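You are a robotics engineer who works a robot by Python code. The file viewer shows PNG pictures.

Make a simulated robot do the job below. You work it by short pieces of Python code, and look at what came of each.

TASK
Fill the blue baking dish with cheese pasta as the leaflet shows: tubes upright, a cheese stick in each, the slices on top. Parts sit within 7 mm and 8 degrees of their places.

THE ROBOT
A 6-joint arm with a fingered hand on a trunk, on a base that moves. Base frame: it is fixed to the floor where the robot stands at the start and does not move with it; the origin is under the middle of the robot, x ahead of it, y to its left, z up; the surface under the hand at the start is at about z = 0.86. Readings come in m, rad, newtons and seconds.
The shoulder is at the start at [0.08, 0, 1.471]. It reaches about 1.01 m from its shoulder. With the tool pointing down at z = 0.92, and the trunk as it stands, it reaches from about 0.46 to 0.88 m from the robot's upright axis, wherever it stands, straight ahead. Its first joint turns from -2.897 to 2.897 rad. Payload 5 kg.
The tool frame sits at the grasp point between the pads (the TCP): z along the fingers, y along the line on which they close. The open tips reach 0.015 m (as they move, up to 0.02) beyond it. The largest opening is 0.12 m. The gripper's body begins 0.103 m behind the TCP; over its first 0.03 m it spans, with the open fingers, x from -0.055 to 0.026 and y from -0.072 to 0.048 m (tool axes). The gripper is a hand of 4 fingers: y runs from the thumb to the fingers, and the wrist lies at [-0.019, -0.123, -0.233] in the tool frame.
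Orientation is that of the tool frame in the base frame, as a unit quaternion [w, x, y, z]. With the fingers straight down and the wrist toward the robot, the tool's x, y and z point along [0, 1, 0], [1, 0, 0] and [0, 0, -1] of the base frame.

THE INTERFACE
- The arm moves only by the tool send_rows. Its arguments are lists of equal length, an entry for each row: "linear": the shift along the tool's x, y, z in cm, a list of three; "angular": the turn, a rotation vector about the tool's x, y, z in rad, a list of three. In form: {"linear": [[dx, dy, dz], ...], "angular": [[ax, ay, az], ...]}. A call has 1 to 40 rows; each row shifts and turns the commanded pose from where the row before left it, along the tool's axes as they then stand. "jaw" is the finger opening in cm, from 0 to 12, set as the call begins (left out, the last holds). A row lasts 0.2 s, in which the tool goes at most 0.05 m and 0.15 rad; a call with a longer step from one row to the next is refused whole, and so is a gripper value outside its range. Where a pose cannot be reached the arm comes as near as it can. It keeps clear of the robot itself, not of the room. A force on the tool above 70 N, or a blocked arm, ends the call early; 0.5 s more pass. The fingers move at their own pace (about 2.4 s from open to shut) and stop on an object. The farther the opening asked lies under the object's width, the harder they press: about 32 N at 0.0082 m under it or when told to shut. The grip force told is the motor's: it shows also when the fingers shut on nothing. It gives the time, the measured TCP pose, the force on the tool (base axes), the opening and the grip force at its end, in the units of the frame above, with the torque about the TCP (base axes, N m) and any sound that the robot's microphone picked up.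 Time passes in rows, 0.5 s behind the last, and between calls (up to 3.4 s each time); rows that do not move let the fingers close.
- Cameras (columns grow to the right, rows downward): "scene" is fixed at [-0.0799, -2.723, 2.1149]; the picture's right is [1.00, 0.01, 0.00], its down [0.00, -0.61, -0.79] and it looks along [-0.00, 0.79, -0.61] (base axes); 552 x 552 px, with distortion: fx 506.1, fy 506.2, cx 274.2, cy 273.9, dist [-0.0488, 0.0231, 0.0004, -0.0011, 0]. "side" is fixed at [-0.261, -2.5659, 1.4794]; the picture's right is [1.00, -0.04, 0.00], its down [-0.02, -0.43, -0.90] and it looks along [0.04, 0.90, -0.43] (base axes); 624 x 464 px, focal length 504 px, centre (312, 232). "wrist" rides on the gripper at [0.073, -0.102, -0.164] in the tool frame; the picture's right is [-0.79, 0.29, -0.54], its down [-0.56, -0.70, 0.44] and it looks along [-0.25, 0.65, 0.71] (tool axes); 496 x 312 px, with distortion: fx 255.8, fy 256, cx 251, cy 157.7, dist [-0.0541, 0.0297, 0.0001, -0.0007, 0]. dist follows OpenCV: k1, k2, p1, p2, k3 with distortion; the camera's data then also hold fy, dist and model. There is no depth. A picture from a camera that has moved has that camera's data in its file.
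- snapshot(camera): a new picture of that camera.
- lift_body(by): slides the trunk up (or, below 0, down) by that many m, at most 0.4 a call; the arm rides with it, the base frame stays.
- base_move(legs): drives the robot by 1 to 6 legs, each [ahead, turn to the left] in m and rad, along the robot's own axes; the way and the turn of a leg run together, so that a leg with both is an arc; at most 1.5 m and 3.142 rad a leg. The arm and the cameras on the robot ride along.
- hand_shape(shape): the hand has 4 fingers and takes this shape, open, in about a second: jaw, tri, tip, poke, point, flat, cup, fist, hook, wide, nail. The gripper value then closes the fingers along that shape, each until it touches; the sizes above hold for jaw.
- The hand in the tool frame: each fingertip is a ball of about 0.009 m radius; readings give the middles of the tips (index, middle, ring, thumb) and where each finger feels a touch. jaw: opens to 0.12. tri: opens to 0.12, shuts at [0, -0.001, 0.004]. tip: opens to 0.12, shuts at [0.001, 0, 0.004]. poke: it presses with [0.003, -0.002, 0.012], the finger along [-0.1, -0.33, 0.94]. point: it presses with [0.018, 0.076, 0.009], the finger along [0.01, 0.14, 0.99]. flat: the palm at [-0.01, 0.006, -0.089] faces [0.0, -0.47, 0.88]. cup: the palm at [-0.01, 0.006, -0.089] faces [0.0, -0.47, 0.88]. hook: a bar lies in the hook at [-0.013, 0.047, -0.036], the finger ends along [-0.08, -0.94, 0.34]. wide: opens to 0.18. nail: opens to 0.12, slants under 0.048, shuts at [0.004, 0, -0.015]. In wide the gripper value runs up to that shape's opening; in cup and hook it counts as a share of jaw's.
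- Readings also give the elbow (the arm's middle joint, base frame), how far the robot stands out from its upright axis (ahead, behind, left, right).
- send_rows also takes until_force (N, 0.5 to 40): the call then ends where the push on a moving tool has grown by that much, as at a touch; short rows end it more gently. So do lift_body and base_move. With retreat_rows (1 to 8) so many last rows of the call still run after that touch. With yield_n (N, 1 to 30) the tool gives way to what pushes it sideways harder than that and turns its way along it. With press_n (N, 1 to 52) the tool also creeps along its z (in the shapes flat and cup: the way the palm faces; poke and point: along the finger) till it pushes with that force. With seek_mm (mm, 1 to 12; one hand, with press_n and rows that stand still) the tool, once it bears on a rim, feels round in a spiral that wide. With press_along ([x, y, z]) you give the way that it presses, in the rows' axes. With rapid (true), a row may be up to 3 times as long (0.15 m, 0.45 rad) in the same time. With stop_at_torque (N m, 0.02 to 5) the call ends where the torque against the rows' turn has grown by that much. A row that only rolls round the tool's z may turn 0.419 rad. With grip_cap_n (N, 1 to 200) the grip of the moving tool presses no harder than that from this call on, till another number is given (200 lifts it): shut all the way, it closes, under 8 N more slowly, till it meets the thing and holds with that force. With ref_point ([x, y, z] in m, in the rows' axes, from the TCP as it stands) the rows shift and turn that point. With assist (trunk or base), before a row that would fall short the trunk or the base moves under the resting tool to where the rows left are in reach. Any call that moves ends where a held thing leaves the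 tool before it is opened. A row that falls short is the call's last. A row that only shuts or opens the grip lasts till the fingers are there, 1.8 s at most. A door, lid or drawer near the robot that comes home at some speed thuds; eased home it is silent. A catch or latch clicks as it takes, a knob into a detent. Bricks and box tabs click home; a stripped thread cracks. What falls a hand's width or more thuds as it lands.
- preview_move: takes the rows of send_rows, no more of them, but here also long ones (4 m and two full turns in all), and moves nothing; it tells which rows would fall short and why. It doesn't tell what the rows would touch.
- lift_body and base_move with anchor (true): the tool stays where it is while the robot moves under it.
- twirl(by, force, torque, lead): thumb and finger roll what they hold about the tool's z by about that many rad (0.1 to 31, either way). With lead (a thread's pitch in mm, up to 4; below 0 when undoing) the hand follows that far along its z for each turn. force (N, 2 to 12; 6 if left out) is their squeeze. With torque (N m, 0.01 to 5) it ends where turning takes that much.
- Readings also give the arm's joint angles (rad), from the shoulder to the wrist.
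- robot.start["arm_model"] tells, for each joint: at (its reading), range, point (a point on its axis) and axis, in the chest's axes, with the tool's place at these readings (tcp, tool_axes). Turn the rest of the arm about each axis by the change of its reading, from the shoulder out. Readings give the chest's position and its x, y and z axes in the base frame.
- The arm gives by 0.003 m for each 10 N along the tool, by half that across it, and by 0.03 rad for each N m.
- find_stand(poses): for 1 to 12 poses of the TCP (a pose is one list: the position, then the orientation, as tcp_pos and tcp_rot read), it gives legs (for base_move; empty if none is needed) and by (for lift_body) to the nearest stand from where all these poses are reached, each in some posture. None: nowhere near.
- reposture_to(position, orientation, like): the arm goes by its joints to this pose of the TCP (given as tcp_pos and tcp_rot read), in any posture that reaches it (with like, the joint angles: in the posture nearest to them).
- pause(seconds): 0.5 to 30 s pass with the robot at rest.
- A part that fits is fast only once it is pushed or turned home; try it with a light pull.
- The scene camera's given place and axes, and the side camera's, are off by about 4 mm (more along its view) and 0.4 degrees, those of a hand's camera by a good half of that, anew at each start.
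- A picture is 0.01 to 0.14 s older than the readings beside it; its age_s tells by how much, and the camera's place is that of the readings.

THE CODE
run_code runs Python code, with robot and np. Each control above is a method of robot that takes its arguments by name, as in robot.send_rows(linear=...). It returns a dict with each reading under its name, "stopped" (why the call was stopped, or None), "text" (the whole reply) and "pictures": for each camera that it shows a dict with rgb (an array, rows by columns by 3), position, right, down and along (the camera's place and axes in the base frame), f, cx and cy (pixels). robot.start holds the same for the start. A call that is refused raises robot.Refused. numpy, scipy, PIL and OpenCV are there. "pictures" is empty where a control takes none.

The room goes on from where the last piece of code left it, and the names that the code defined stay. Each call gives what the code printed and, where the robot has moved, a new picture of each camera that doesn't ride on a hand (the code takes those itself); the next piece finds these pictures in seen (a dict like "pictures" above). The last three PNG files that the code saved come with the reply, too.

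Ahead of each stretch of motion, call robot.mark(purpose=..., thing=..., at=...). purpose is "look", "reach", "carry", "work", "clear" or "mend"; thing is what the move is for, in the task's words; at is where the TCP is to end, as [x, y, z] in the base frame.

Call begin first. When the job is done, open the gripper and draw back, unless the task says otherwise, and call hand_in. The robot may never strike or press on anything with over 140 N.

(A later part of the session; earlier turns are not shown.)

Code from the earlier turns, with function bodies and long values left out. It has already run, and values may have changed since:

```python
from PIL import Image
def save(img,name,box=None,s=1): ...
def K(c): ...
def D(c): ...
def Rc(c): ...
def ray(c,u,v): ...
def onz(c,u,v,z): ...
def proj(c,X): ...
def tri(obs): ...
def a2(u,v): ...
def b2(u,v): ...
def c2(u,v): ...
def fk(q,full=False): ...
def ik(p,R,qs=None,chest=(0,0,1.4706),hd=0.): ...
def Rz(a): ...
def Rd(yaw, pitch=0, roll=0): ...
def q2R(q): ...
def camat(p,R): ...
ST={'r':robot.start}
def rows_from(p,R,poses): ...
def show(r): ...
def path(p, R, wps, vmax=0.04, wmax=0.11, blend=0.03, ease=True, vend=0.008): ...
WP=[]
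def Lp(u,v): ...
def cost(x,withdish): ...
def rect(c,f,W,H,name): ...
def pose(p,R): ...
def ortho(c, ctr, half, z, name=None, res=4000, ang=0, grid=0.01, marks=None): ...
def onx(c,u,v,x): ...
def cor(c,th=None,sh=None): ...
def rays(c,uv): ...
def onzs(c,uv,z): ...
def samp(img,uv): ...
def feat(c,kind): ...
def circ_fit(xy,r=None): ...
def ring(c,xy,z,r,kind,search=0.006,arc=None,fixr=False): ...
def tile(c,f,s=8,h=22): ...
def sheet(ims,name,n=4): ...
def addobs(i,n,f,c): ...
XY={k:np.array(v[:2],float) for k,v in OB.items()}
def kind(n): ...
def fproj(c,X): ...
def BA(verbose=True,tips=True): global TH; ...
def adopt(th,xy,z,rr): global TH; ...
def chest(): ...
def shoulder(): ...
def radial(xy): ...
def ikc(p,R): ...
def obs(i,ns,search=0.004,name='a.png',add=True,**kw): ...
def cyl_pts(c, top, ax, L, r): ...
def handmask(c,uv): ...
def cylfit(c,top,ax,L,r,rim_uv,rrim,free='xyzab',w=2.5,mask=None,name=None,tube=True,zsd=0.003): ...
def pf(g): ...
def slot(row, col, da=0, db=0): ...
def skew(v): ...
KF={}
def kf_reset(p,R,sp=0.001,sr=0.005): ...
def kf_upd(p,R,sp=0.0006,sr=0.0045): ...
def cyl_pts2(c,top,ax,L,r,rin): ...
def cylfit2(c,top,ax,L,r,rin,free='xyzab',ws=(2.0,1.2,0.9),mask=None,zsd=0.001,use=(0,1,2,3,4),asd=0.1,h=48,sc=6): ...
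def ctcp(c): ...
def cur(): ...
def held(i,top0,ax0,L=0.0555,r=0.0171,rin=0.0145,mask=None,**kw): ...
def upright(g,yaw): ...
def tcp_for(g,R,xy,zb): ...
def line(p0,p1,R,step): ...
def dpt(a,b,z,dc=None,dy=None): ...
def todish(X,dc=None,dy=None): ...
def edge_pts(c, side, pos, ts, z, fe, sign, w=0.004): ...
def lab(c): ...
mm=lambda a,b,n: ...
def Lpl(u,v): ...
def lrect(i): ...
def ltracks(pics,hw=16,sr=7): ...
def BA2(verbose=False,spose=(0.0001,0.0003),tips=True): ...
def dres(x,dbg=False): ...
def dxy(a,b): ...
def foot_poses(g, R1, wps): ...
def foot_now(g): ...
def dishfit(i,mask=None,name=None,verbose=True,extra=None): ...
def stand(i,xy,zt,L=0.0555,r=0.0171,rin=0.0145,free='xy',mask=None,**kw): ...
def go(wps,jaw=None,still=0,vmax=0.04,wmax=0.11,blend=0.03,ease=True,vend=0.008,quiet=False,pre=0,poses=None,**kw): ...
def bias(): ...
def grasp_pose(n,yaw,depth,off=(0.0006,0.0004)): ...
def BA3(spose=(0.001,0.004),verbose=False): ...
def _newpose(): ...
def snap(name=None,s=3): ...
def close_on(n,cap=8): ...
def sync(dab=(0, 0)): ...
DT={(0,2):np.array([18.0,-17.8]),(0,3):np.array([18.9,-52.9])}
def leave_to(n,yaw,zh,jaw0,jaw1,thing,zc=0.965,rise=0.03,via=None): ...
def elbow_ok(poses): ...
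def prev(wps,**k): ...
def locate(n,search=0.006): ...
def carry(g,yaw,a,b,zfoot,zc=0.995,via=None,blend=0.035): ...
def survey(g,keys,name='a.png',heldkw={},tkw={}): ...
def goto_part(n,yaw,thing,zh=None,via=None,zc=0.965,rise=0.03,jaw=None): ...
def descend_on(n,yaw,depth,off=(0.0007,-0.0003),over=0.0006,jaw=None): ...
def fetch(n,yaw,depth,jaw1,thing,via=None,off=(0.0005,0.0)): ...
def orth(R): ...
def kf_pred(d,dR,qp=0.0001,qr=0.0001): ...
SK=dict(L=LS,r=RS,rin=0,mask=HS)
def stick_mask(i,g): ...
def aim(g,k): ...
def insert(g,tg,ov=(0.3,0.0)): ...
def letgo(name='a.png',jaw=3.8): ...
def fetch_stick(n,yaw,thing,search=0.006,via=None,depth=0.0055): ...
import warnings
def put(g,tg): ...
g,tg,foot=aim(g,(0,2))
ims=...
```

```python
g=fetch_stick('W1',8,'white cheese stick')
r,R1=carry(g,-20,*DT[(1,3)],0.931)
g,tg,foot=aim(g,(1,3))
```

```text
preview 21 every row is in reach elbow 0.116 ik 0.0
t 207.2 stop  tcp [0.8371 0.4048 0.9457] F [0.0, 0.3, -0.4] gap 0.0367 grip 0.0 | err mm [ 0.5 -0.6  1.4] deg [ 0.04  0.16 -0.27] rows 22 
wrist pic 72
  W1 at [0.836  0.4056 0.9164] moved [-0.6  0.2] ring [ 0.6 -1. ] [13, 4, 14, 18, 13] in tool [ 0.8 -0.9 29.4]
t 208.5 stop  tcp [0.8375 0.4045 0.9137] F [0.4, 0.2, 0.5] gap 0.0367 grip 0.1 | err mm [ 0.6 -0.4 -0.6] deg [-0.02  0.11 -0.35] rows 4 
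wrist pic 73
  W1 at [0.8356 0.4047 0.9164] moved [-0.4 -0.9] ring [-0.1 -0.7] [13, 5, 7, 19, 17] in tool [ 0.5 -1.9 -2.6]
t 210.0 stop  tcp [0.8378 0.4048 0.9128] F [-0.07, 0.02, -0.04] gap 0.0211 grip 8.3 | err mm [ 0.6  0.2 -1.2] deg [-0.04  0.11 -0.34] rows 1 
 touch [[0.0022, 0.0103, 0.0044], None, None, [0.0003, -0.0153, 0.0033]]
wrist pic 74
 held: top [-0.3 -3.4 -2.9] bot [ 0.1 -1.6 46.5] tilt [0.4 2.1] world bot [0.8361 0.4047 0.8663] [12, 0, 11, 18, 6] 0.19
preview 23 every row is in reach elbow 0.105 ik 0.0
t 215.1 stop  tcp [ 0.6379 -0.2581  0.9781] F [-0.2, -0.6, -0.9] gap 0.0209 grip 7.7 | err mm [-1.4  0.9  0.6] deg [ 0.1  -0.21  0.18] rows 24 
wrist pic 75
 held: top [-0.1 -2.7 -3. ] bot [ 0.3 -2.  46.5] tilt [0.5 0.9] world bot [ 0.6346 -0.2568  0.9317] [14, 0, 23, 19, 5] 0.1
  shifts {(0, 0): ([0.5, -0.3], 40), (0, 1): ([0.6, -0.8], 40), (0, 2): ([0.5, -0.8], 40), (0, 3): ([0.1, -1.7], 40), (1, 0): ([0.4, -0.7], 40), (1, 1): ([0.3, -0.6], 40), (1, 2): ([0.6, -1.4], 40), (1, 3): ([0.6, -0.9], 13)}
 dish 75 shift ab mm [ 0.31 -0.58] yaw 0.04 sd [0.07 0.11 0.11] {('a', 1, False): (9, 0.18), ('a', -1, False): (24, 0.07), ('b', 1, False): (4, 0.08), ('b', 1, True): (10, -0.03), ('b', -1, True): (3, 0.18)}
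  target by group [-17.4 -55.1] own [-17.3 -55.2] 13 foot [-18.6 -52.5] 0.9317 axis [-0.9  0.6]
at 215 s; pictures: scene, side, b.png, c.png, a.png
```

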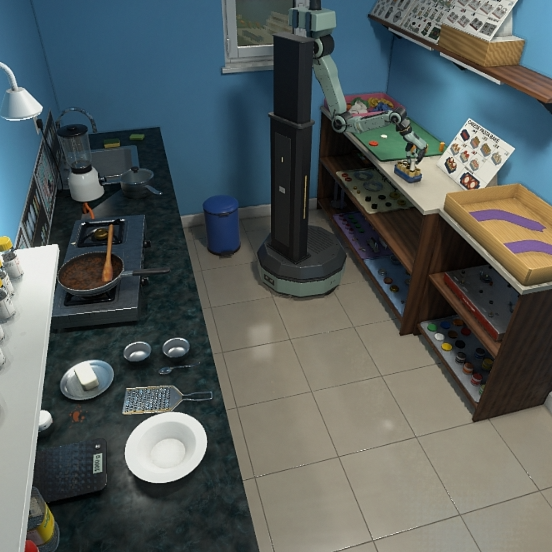

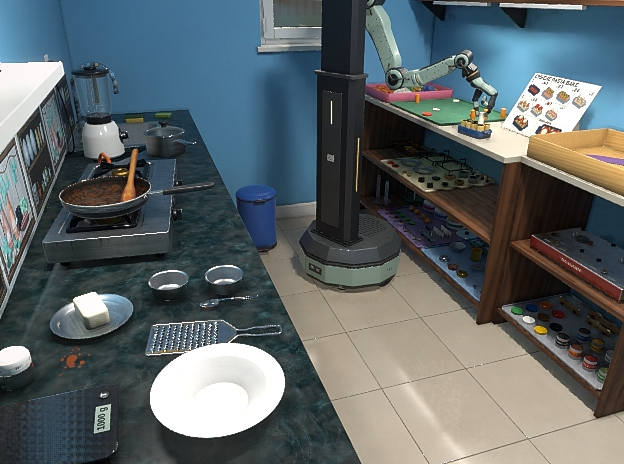

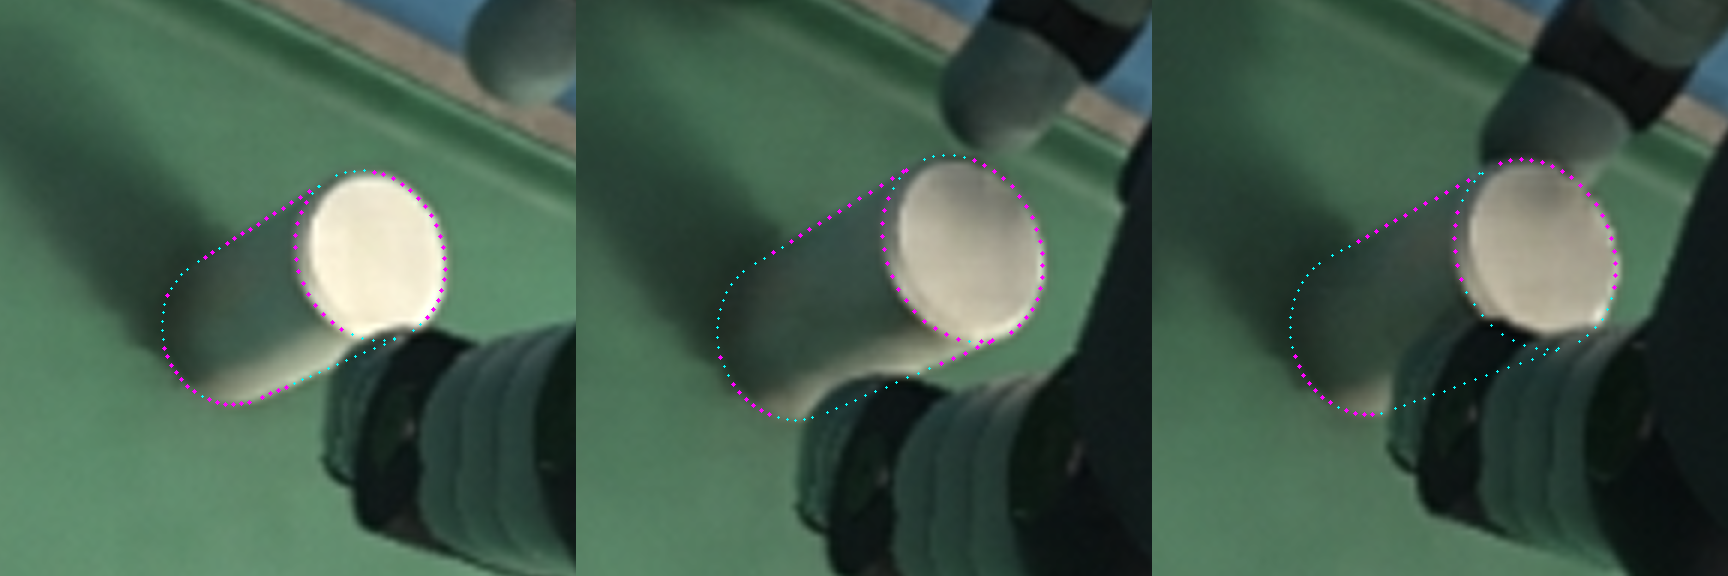

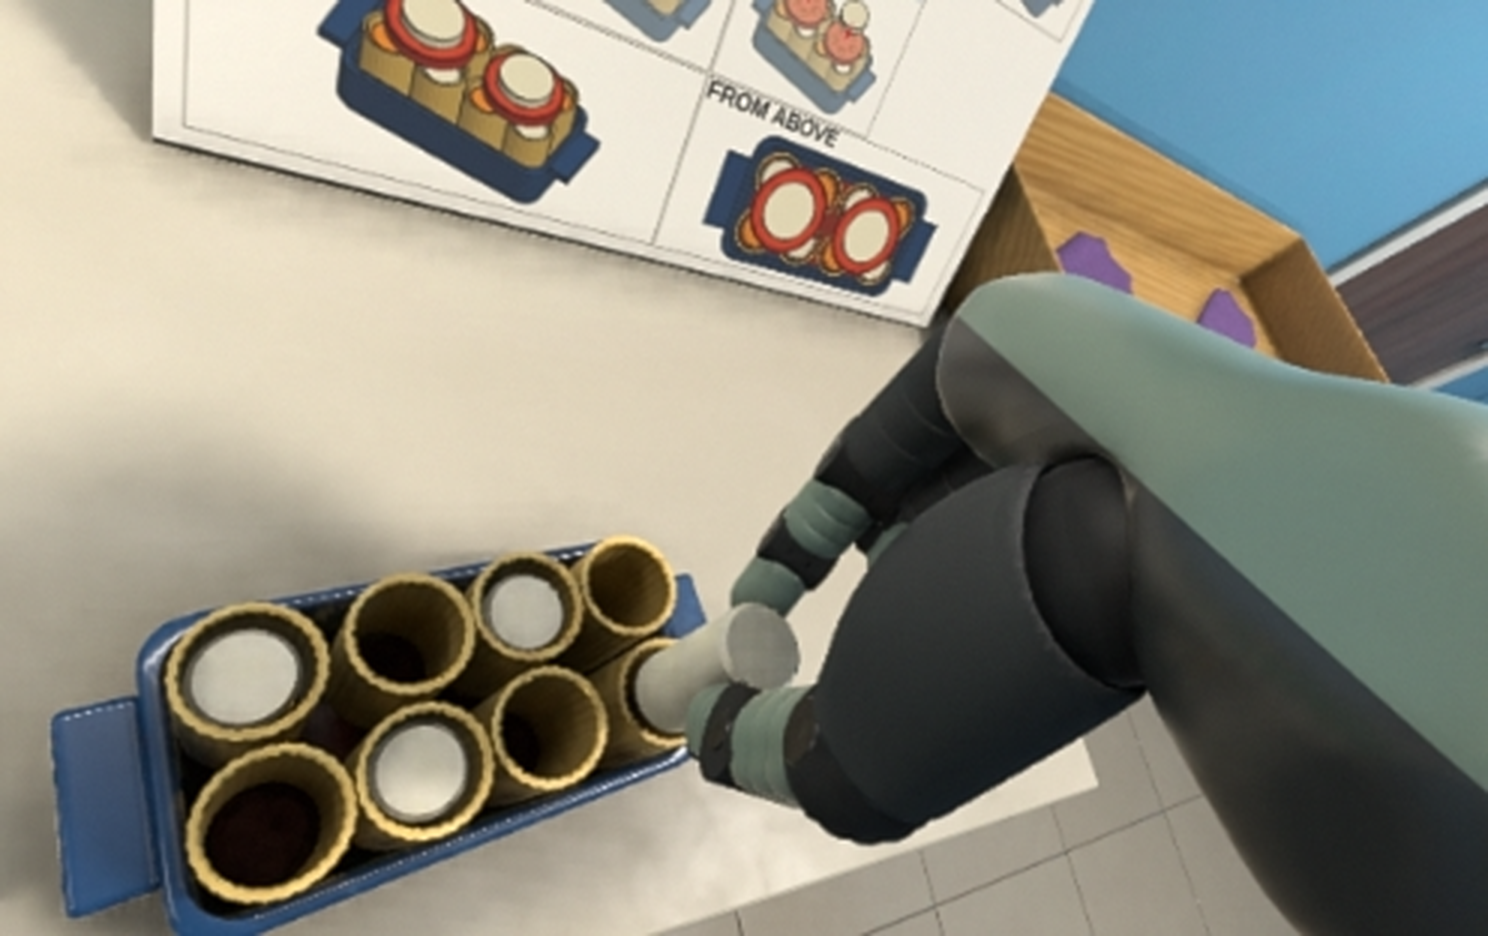

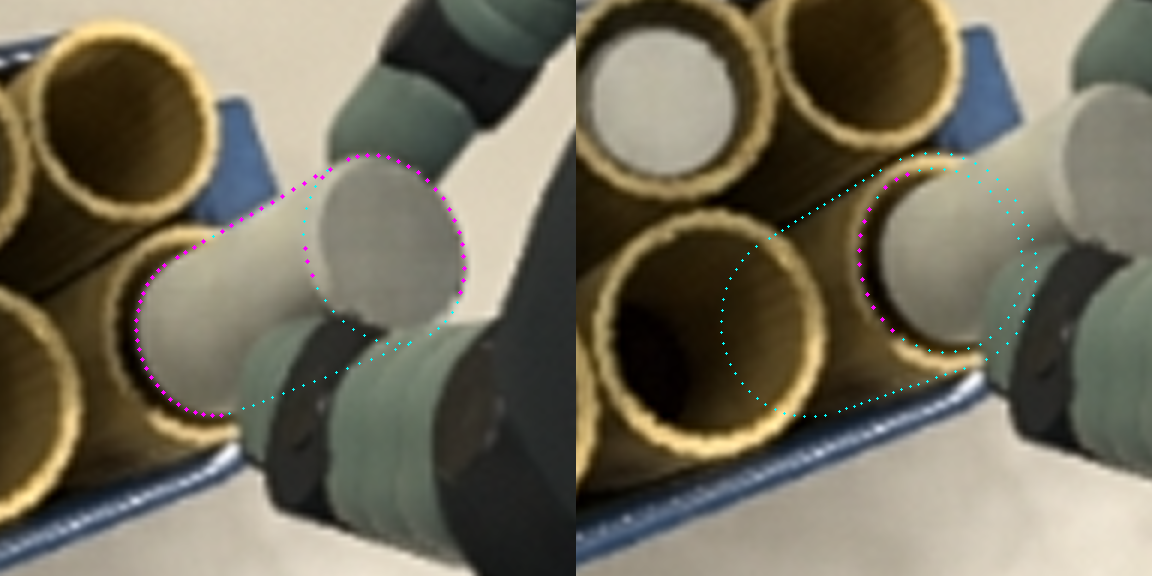

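```python
def refine(g,tg,foot,k):
    if np.linalg.norm(tg-foot)>2.0:
        sync();R1=upright(g,np.degrees(np.arctan2(-KF['R'][0,0],KF['R'][1,0])))
        go(None,poses=foot_poses(g,R1,[(*tg,0.9283,0.0025)]))
        g,tg,foot=aim(g,k)
    return g,tg,foot
g,tg,foot=refine(g,tg,foot,(1,3))
assert np.linalg.norm(tg-foot)<2.0
put(g,tg)
```

```text
t 215.9 stop  tcp [ 0.6407 -0.2596  0.9739] F [0.5, -0.2, -0.8] gap 0.0213 grip 7.5 | err mm [ 1.2 -0.  -0.9] deg [0.07 0.08 0.22] rows 2 
wrist pic 76
 held: top [ 0.2 -1.5 -3.1] bot [ 0.6 -3.1 46.3] tilt [ 0.4 -1.8] world bot [ 0.6371 -0.2581  0.9276] [15, 0, 23, 20, 8] 0.1
  shifts {(0, 0): ([0.2, -0.7], 40), (0, 1): ([0.5, -0.8], 40), (0, 2): ([0.2, -0.7], 40), (0, 3): ([-0.1, -1.3], 40), (1, 0): ([0.4, -0.8], 40), (1, 1): ([0.3, -0.7], 40), (1, 2): ([0.5, -1.5], 40), (1, 3): ([0.2, -0.7], 15)}
 dish 76 shift ab mm [ 0.27 -1.02] yaw 0.13 sd [0.08 0.13 0.11] {('a', 1, False): (8, -0.1), ('a', -1, False): (24, -0.02), ('b', 1, False): (5, 0.04), ('b', 1, True): (2, -0.08), ('b', -1, True): (3, -0.47)}
  target by group [-17.6 -55.2] own [-17.7 -55. ] 15 foot [-16.9 -54.7] 0.9276 axis [-2.6  0.9]
t 219.0 stop  tcp [ 0.6375 -0.2608  0.9381] F [-0.3, -0.1, 0.3] gap 0.0216 grip 7.3 | err mm [-0.5 -1.3  0.6] deg [-0.08 -0.11  0.09] rows 13 
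None [-18.5952 -56.1292   0.8917] [[0.0022, 0.0109, 0.0051], None, None, [0.0002, -0.014, 0.0029]]
wrist pic 77
 held: top [ 0.4 -1.9 -3.2] bot [ 0.9 -3.2 46.3] tilt [ 0.5 -1.5] world bot [ 0.6361 -0.2598  0.8918] [11, 0, 0, 20, 9] 0.11
t 220.7 stop  tcp [ 0.6374 -0.2609  0.9382] F [0.29, 0.15, -0.12] gap 0.0409 grip 0.0 | err mm [-0.3 -0.6  0.4] deg [-0.07 -0.11  0.09] rows 1 
wrist pic 78
at 221 s; pictures: scene, side, c.png, a.png, d.png
```

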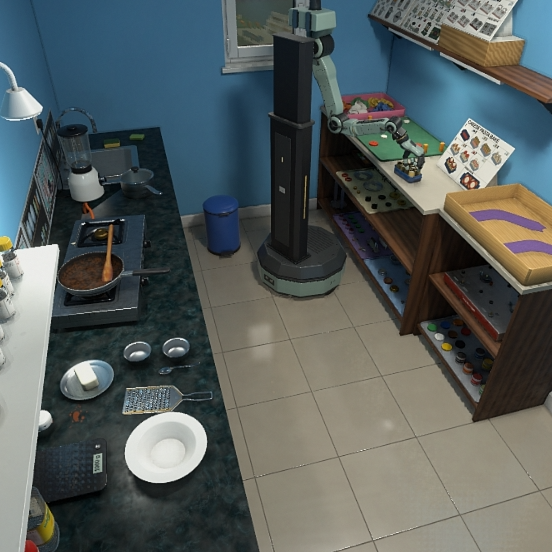

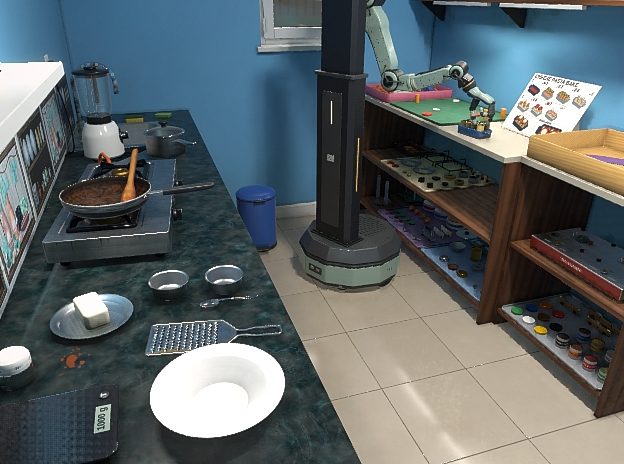

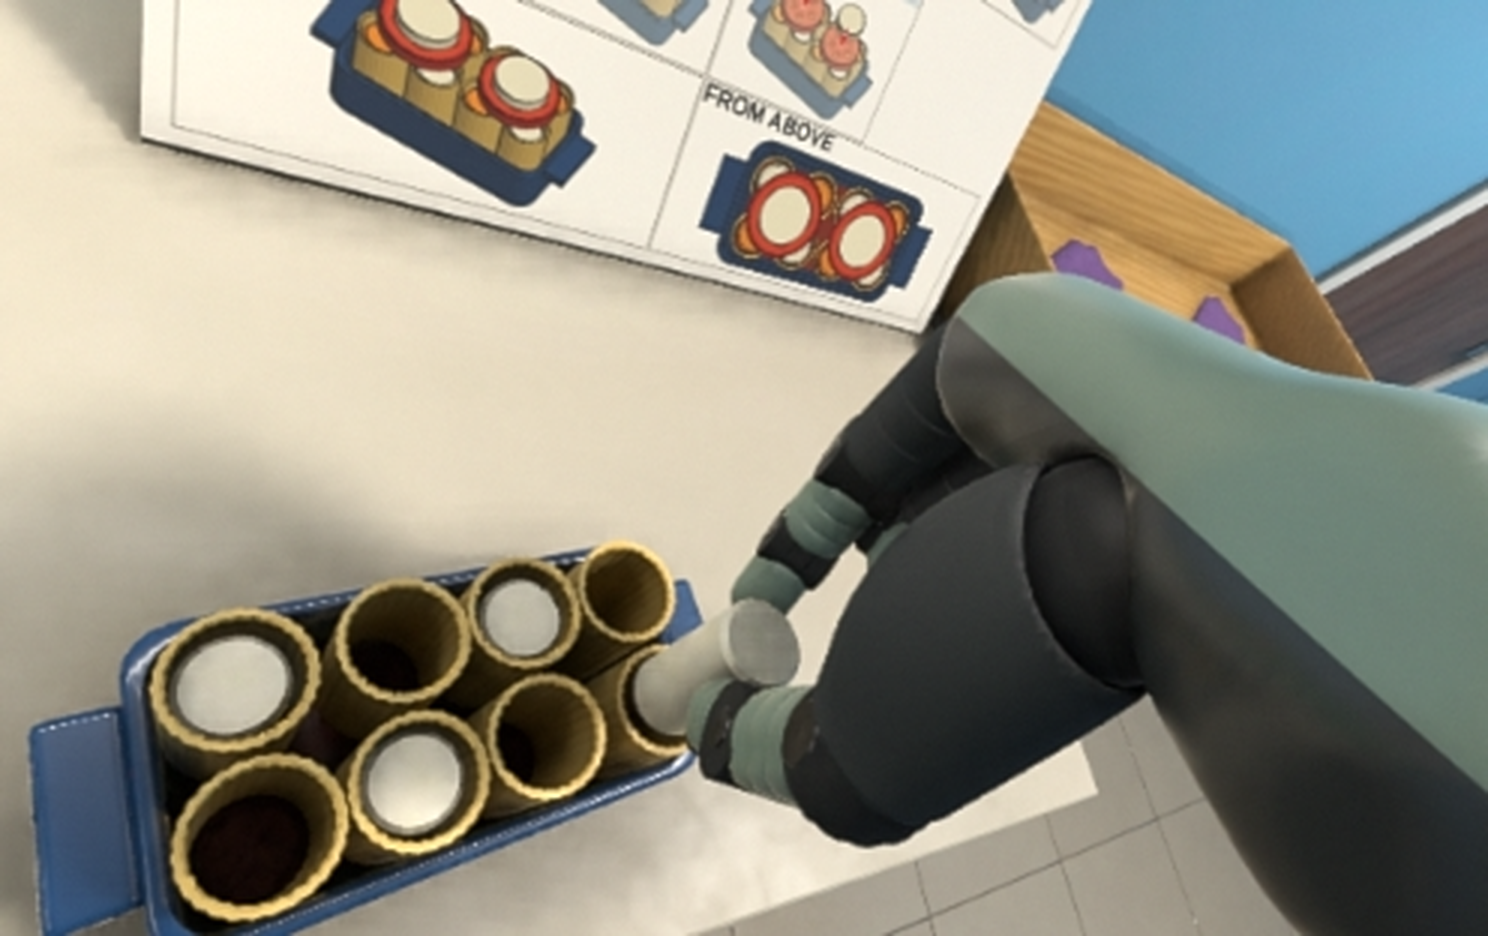

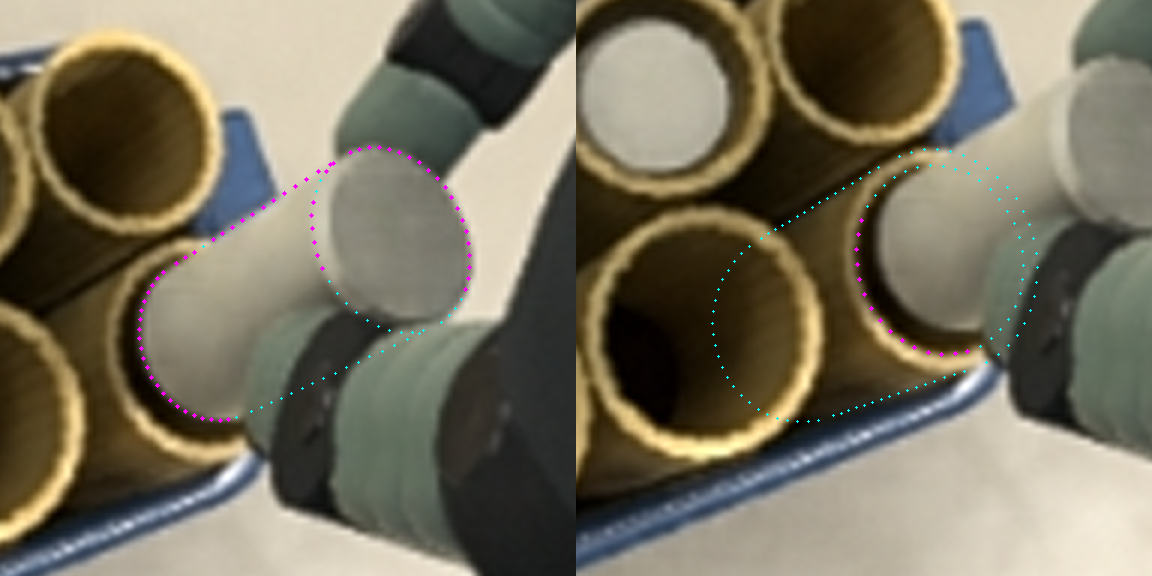

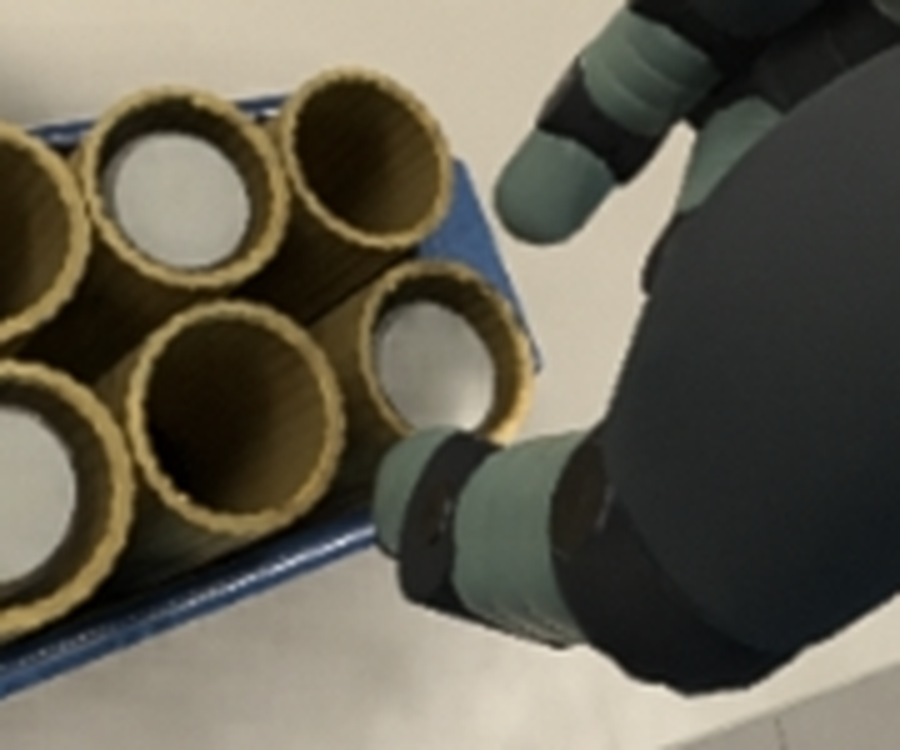

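```python
DT[(0,3)]=DT[(0,3)]+[-0.3,-0.6];DT[(1,2)]=DT[(1,2)]+[0.1,-0.7]
g=fetch_stick('O3',-15,'orange cheese stick')
r,R1=carry(g,-32,*DT[(1,0)],0.931)
g,tg,foot=aim(g,(1,0))
```

```text
preview 14 every row is in reach elbow 0.1 ik 0.0
t 223.9 stop  tcp [0.7267 0.1035 0.9449] F [-0.8, -0.1, 0.4] gap 0.0407 grip 0.0 | err mm [0.4 0.2 0.6] deg [-0.37 -0.01 -0.15] rows 15 
wrist pic 79
  O3 at [0.7263 0.1036 0.9164] moved [-0.1  0.3] ring [-0.   0.2] [16, 3, 24, 22, 15] in tool [ 0.2 -0.5 28.6]
t 225.0 stop  tcp [0.7268 0.1027 0.9135] F [0.3, 0.2, 0.7] gap 0.0407 grip 0.0 | err mm [-0.   0.1 -0.8] deg [-0.39  0.05 -0.15] rows 4 
wrist pic 80
  O3 at [0.7261 0.1039 0.9164] moved [-0.1  0.3] ring [ 0.3 -0.3] [16, 7, 20, 22, 19] in tool [ 0.9 -1.  -2.9]
t 226.9 stop  tcp [0.7267 0.1029 0.9137] F [0.1, 0.0, -0.02] gap 0.0229 grip 8.0 | err mm [-0.1  0.2 -0.2] deg [-0.37 -0.   -0.15] rows 1 
 touch [[0.0009, 0.0122, 0.0046], None, None, [-0.0007, -0.0125, 0.0033]]
wrist pic 81
 held: top [ 1.1 -1.  -3. ] bot [ 0.9 -1.2 46.5] tilt [-0.2 -0.3] world bot [0.7257 0.1038 0.8672] [16, 0, 23, 21, 10] 0.11
preview 14 every row is in reach elbow 0.102 ik 0.0
t 230.1 stop  tcp [ 0.5886 -0.1605  0.9756] F [0.6, -0.6, -0.2] gap 0.022 grip 7.7 | err mm [-1.7  1.  -1.9] deg [0.14 0.15 0.05] rows 15 
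wrist pic 82
 held: top [ 1.4 -0.9 -2.9] bot [ 1.5 -2.  46.5] tilt [ 0.1 -1.3] world bot [ 0.5879 -0.1581  0.9291] [11, 0, 19, 21, 5] 0.08
  shifts {(0, 0): ([-0.1, 1.1], 36), (0, 1): ([-0.0, 0.4], 40), (0, 2): ([-0.3, 0.8], 17), (0, 3): ([0.0, 0.0], 0), (1, 0): ([0.1, 0.7], 12), (1, 1): ([0.0, 0.0], 0), (1, 2): ([0.5, 1.6], 1)}
 dish 82 shift ab mm [-0.06  1.76] yaw -0.05 sd [0.12 0.19 0.12] {('a', 1, False): (14, -0.01), ('a', -1, False): (1, 0.03), ('b', 1, True): (10, 0.07)}
  target by group [-18.3  54.8] own [-18.1  54.8] 13 foot [-19.4  56.7] 0.9291 axis [-0.8  1. ]
at 230 s; pictures: scene, side, b.png, c.png, a.png
```

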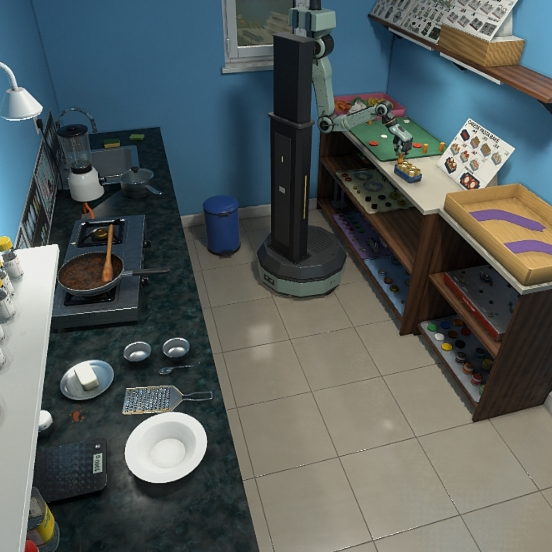

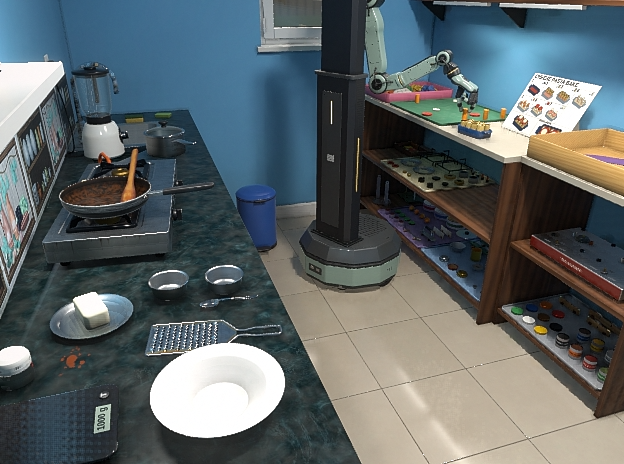

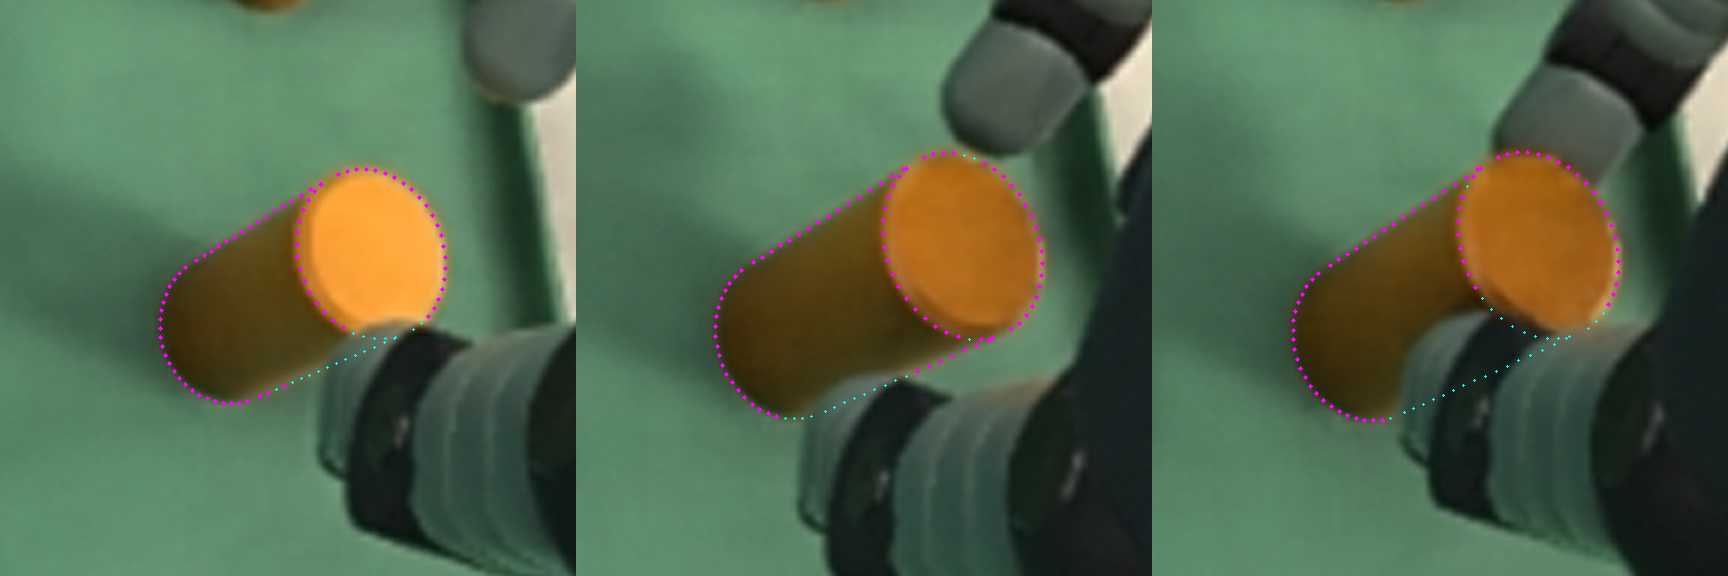

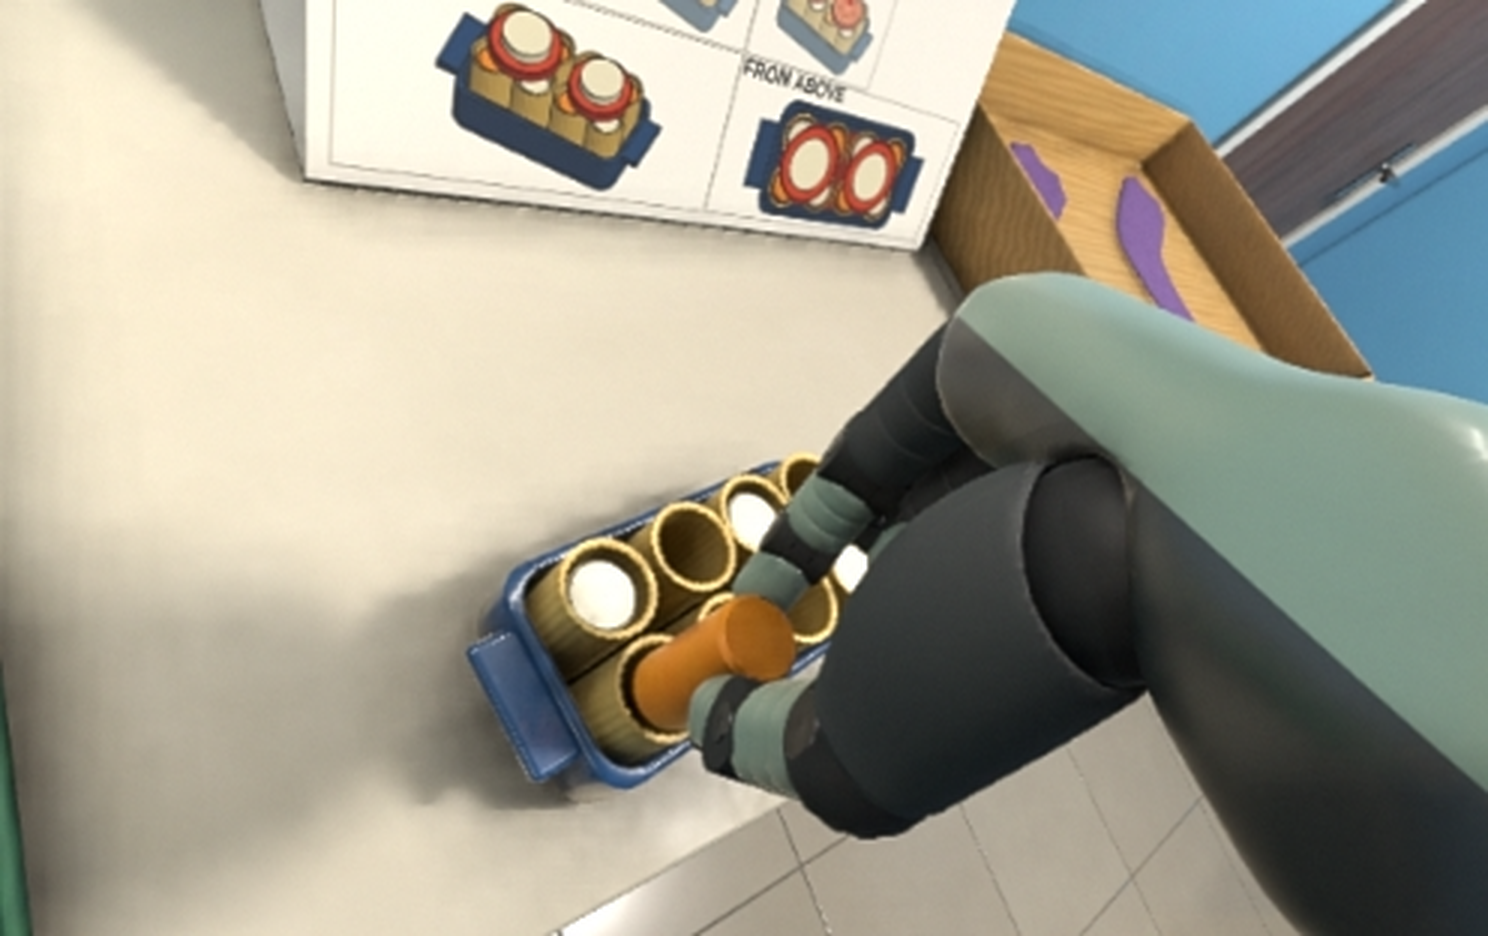

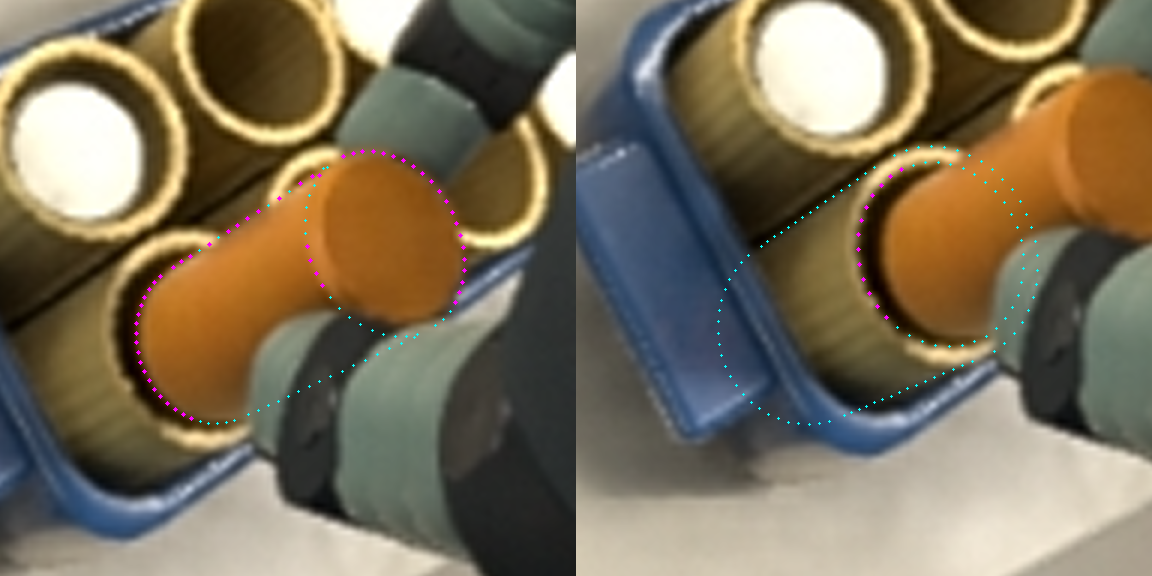

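```python
def refine(g,tg,foot,k):
    if np.linalg.norm(tg-foot)>2.0:
        sync();R1=upright(g,np.degrees(np.arctan2(-KF['R'][0,0],KF['R'][1,0])))
        go(None,poses=foot_poses(g,R1,[(*tg,min(0.9283,g['bot'][2]-0.001),0.0025)]))
        g,tg,foot=aim(g,k)
    assert np.linalg.norm(tg-foot)<2.0
    return g,tg,foot
g,tg,foot=refine(g,tg,foot,(1,0));put(g,tg)
g=fetch_stick('O2',-10,'orange cheese stick')
r,R1=carry(g,-25,*DT[(0,1)],0.9315)
g,tg,foot=aim(g,(0,1));Image.open('d.png').save('e.png')
```

```text
t 230.6 stop  tcp [ 0.5913 -0.1615  0.9755] F [1.0, 0.1, 0.0] gap 0.022 grip 8.2 | err mm [ 1.4 -0.5  0.8] deg [-0.14  0.16  0.12] rows 1 
wrist pic 83
 held: top [ 1.5 -0.7 -2.9] bot [ 1.4 -2.  46.6] tilt [-0.1 -1.5] world bot [ 0.5911 -0.16    0.9289] [11, 0, 23, 19, 8] 0.1
  shifts {(0, 0): ([0.0, 0.7], 38), (0, 1): ([0.1, 0.2], 40), (0, 2): ([-0.1, 0.5], 16), (0, 3): ([0.0, 0.0], 0), (1, 0): ([0.2, 0.3], 18), (1, 1): ([0.0, 0.0], 0), (1, 2): ([-0.0, 0.0], 0)}
 dish 83 shift ab mm [0.15 1.43] yaw -0.03 sd [0.11 0.18 0.13] {('a', 1, False): (14, 0.02), ('a', -1, False): (1, -0.06), ('b', 1, True): (10, -0.03)}
  target by group [-18.2  54.5] own [-18.1  54.4] 18 foot [-17.3  53.6] 0.9289 axis [-0.5 -0.2]
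t 233.7 stop  tcp [ 0.5904 -0.1618  0.9373] F [0.0, 0.3, -0.7] gap 0.022 grip 8.0 | err mm [ 0.6 -0.4 -0.2] deg [-0.25 -0.03  0.1 ] rows 13 
None [-17.8878  53.5864   0.8907] [[0.0005, 0.0124, 0.0052], None, None, [0.0013, -0.0125, 0.0028]]
wrist pic 84
 held: top [ 1.4 -0.8 -2.9] bot [ 1.7 -2.  46.6] tilt [ 0.3 -1.4] world bot [ 0.5907 -0.1601  0.8907] [11, 0, 0, 20, 9] 0.12
t 235.3 stop  tcp [ 0.5905 -0.1618  0.9374] F [-0.15, 0.0, 0.14] gap 0.0371 grip 0.2 | err mm [ 0.3 -0.3  0. ] deg [-0.25 -0.03  0.1 ] rows 1 
wrist pic 85
preview 13 every row is in reach elbow 0.097 ik 0.0
t 238.3 stop  tcp [0.7967 0.1092 0.9443] F [-1.1, -0.6, -0.4] gap 0.0372 grip 0.1 | err mm [-0.9 -0.2 -0.1] deg [0.11 0.19 0.2 ] rows 14 
wrist pic 86
  O2 at [0.7973 0.1094 0.9164] moved [-0.3 -0.1] ring [-0.1  0.1] [15, 4, 24, 23, 17] in tool [ 0.2  0.7 27.9]
t 239.4 stop  tcp [0.7979 0.1084 0.9147] F [0.0, -0.4, 0.7] gap 0.0372 grip 0.0 | err mm [-0.  -0.   0.4] deg [0.04 0.16 0.14] rows 3 
wrist pic 87
  O2 at [0.7968 0.1095 0.9164] moved [-0.6  0.2] ring [-0.1  0.1] [16, 5, 20, 24, 20] in tool [ 0.9 -1.4 -1.6]
t 240.9 stop  tcp [0.7979 0.1088 0.9148] F [-0.31, 0.21, 0.06] gap 0.02 grip 8.1 | err mm [-0.1  0.4  0.3] deg [0.02 0.11 0.14] rows 1 
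 touch [[0.0007, 0.0121, 0.0048], None, None, [-0.0003, -0.0141, 0.0029]]
wrist pic 88
 held: top [ 0.6 -2.7 -1.8] bot [ 0.4 -2.3 47.7] tilt [-0.3  0.4] world bot [0.7956 0.1096 0.8671] [16, 0, 24, 19, 10] 0.1
preview 14 every row is in reach elbow 0.117 ik 0.0
t 244.1 stop  tcp [ 0.6421 -0.1818  0.9805] F [0.5, 0.0, -1.0] gap 0.0193 grip 7.7 | err mm [ 0.5 -0.9  1.3] deg [ 0.01 -0.07  0.09] rows 15 
wrist pic 89
 held: top [ 0.8 -2.6 -1.8] bot [ 1.  -2.5 47.7] tilt [0.2 0.2] world bot [ 0.6401 -0.1795  0.9328] [12, 0, 23, 19, 5] 0.11
  shifts {(0, 0): ([-0.3, -0.1], 40), (0, 1): ([-0.2, -0.4], 20), (0, 2): ([0.0, 0.0], 0), (0, 3): ([0.0, 0.0], 0), (1, 0): ([-0.5, -0.6], 37), (1, 1): ([-0.3, -0.1], 25), (1, 2): ([-0.0, 0.0], 0)}
 dish 89 shift ab mm [-0.33  0.09] yaw -0.1 sd [0.14 0.21 0.17] {('a', 1, False): (17, -0.06), ('a', -1, False): (5, -0.13), ('b', 1, True): (7, -0.03)}
  target by group [18.1 15.6] own [18.2 15.4] 20 foot [18.9 15.3] 0.9328 axis [0.1 0.5]
at 244 s; pictures: scene, side, c.png, a.png, e.png
```

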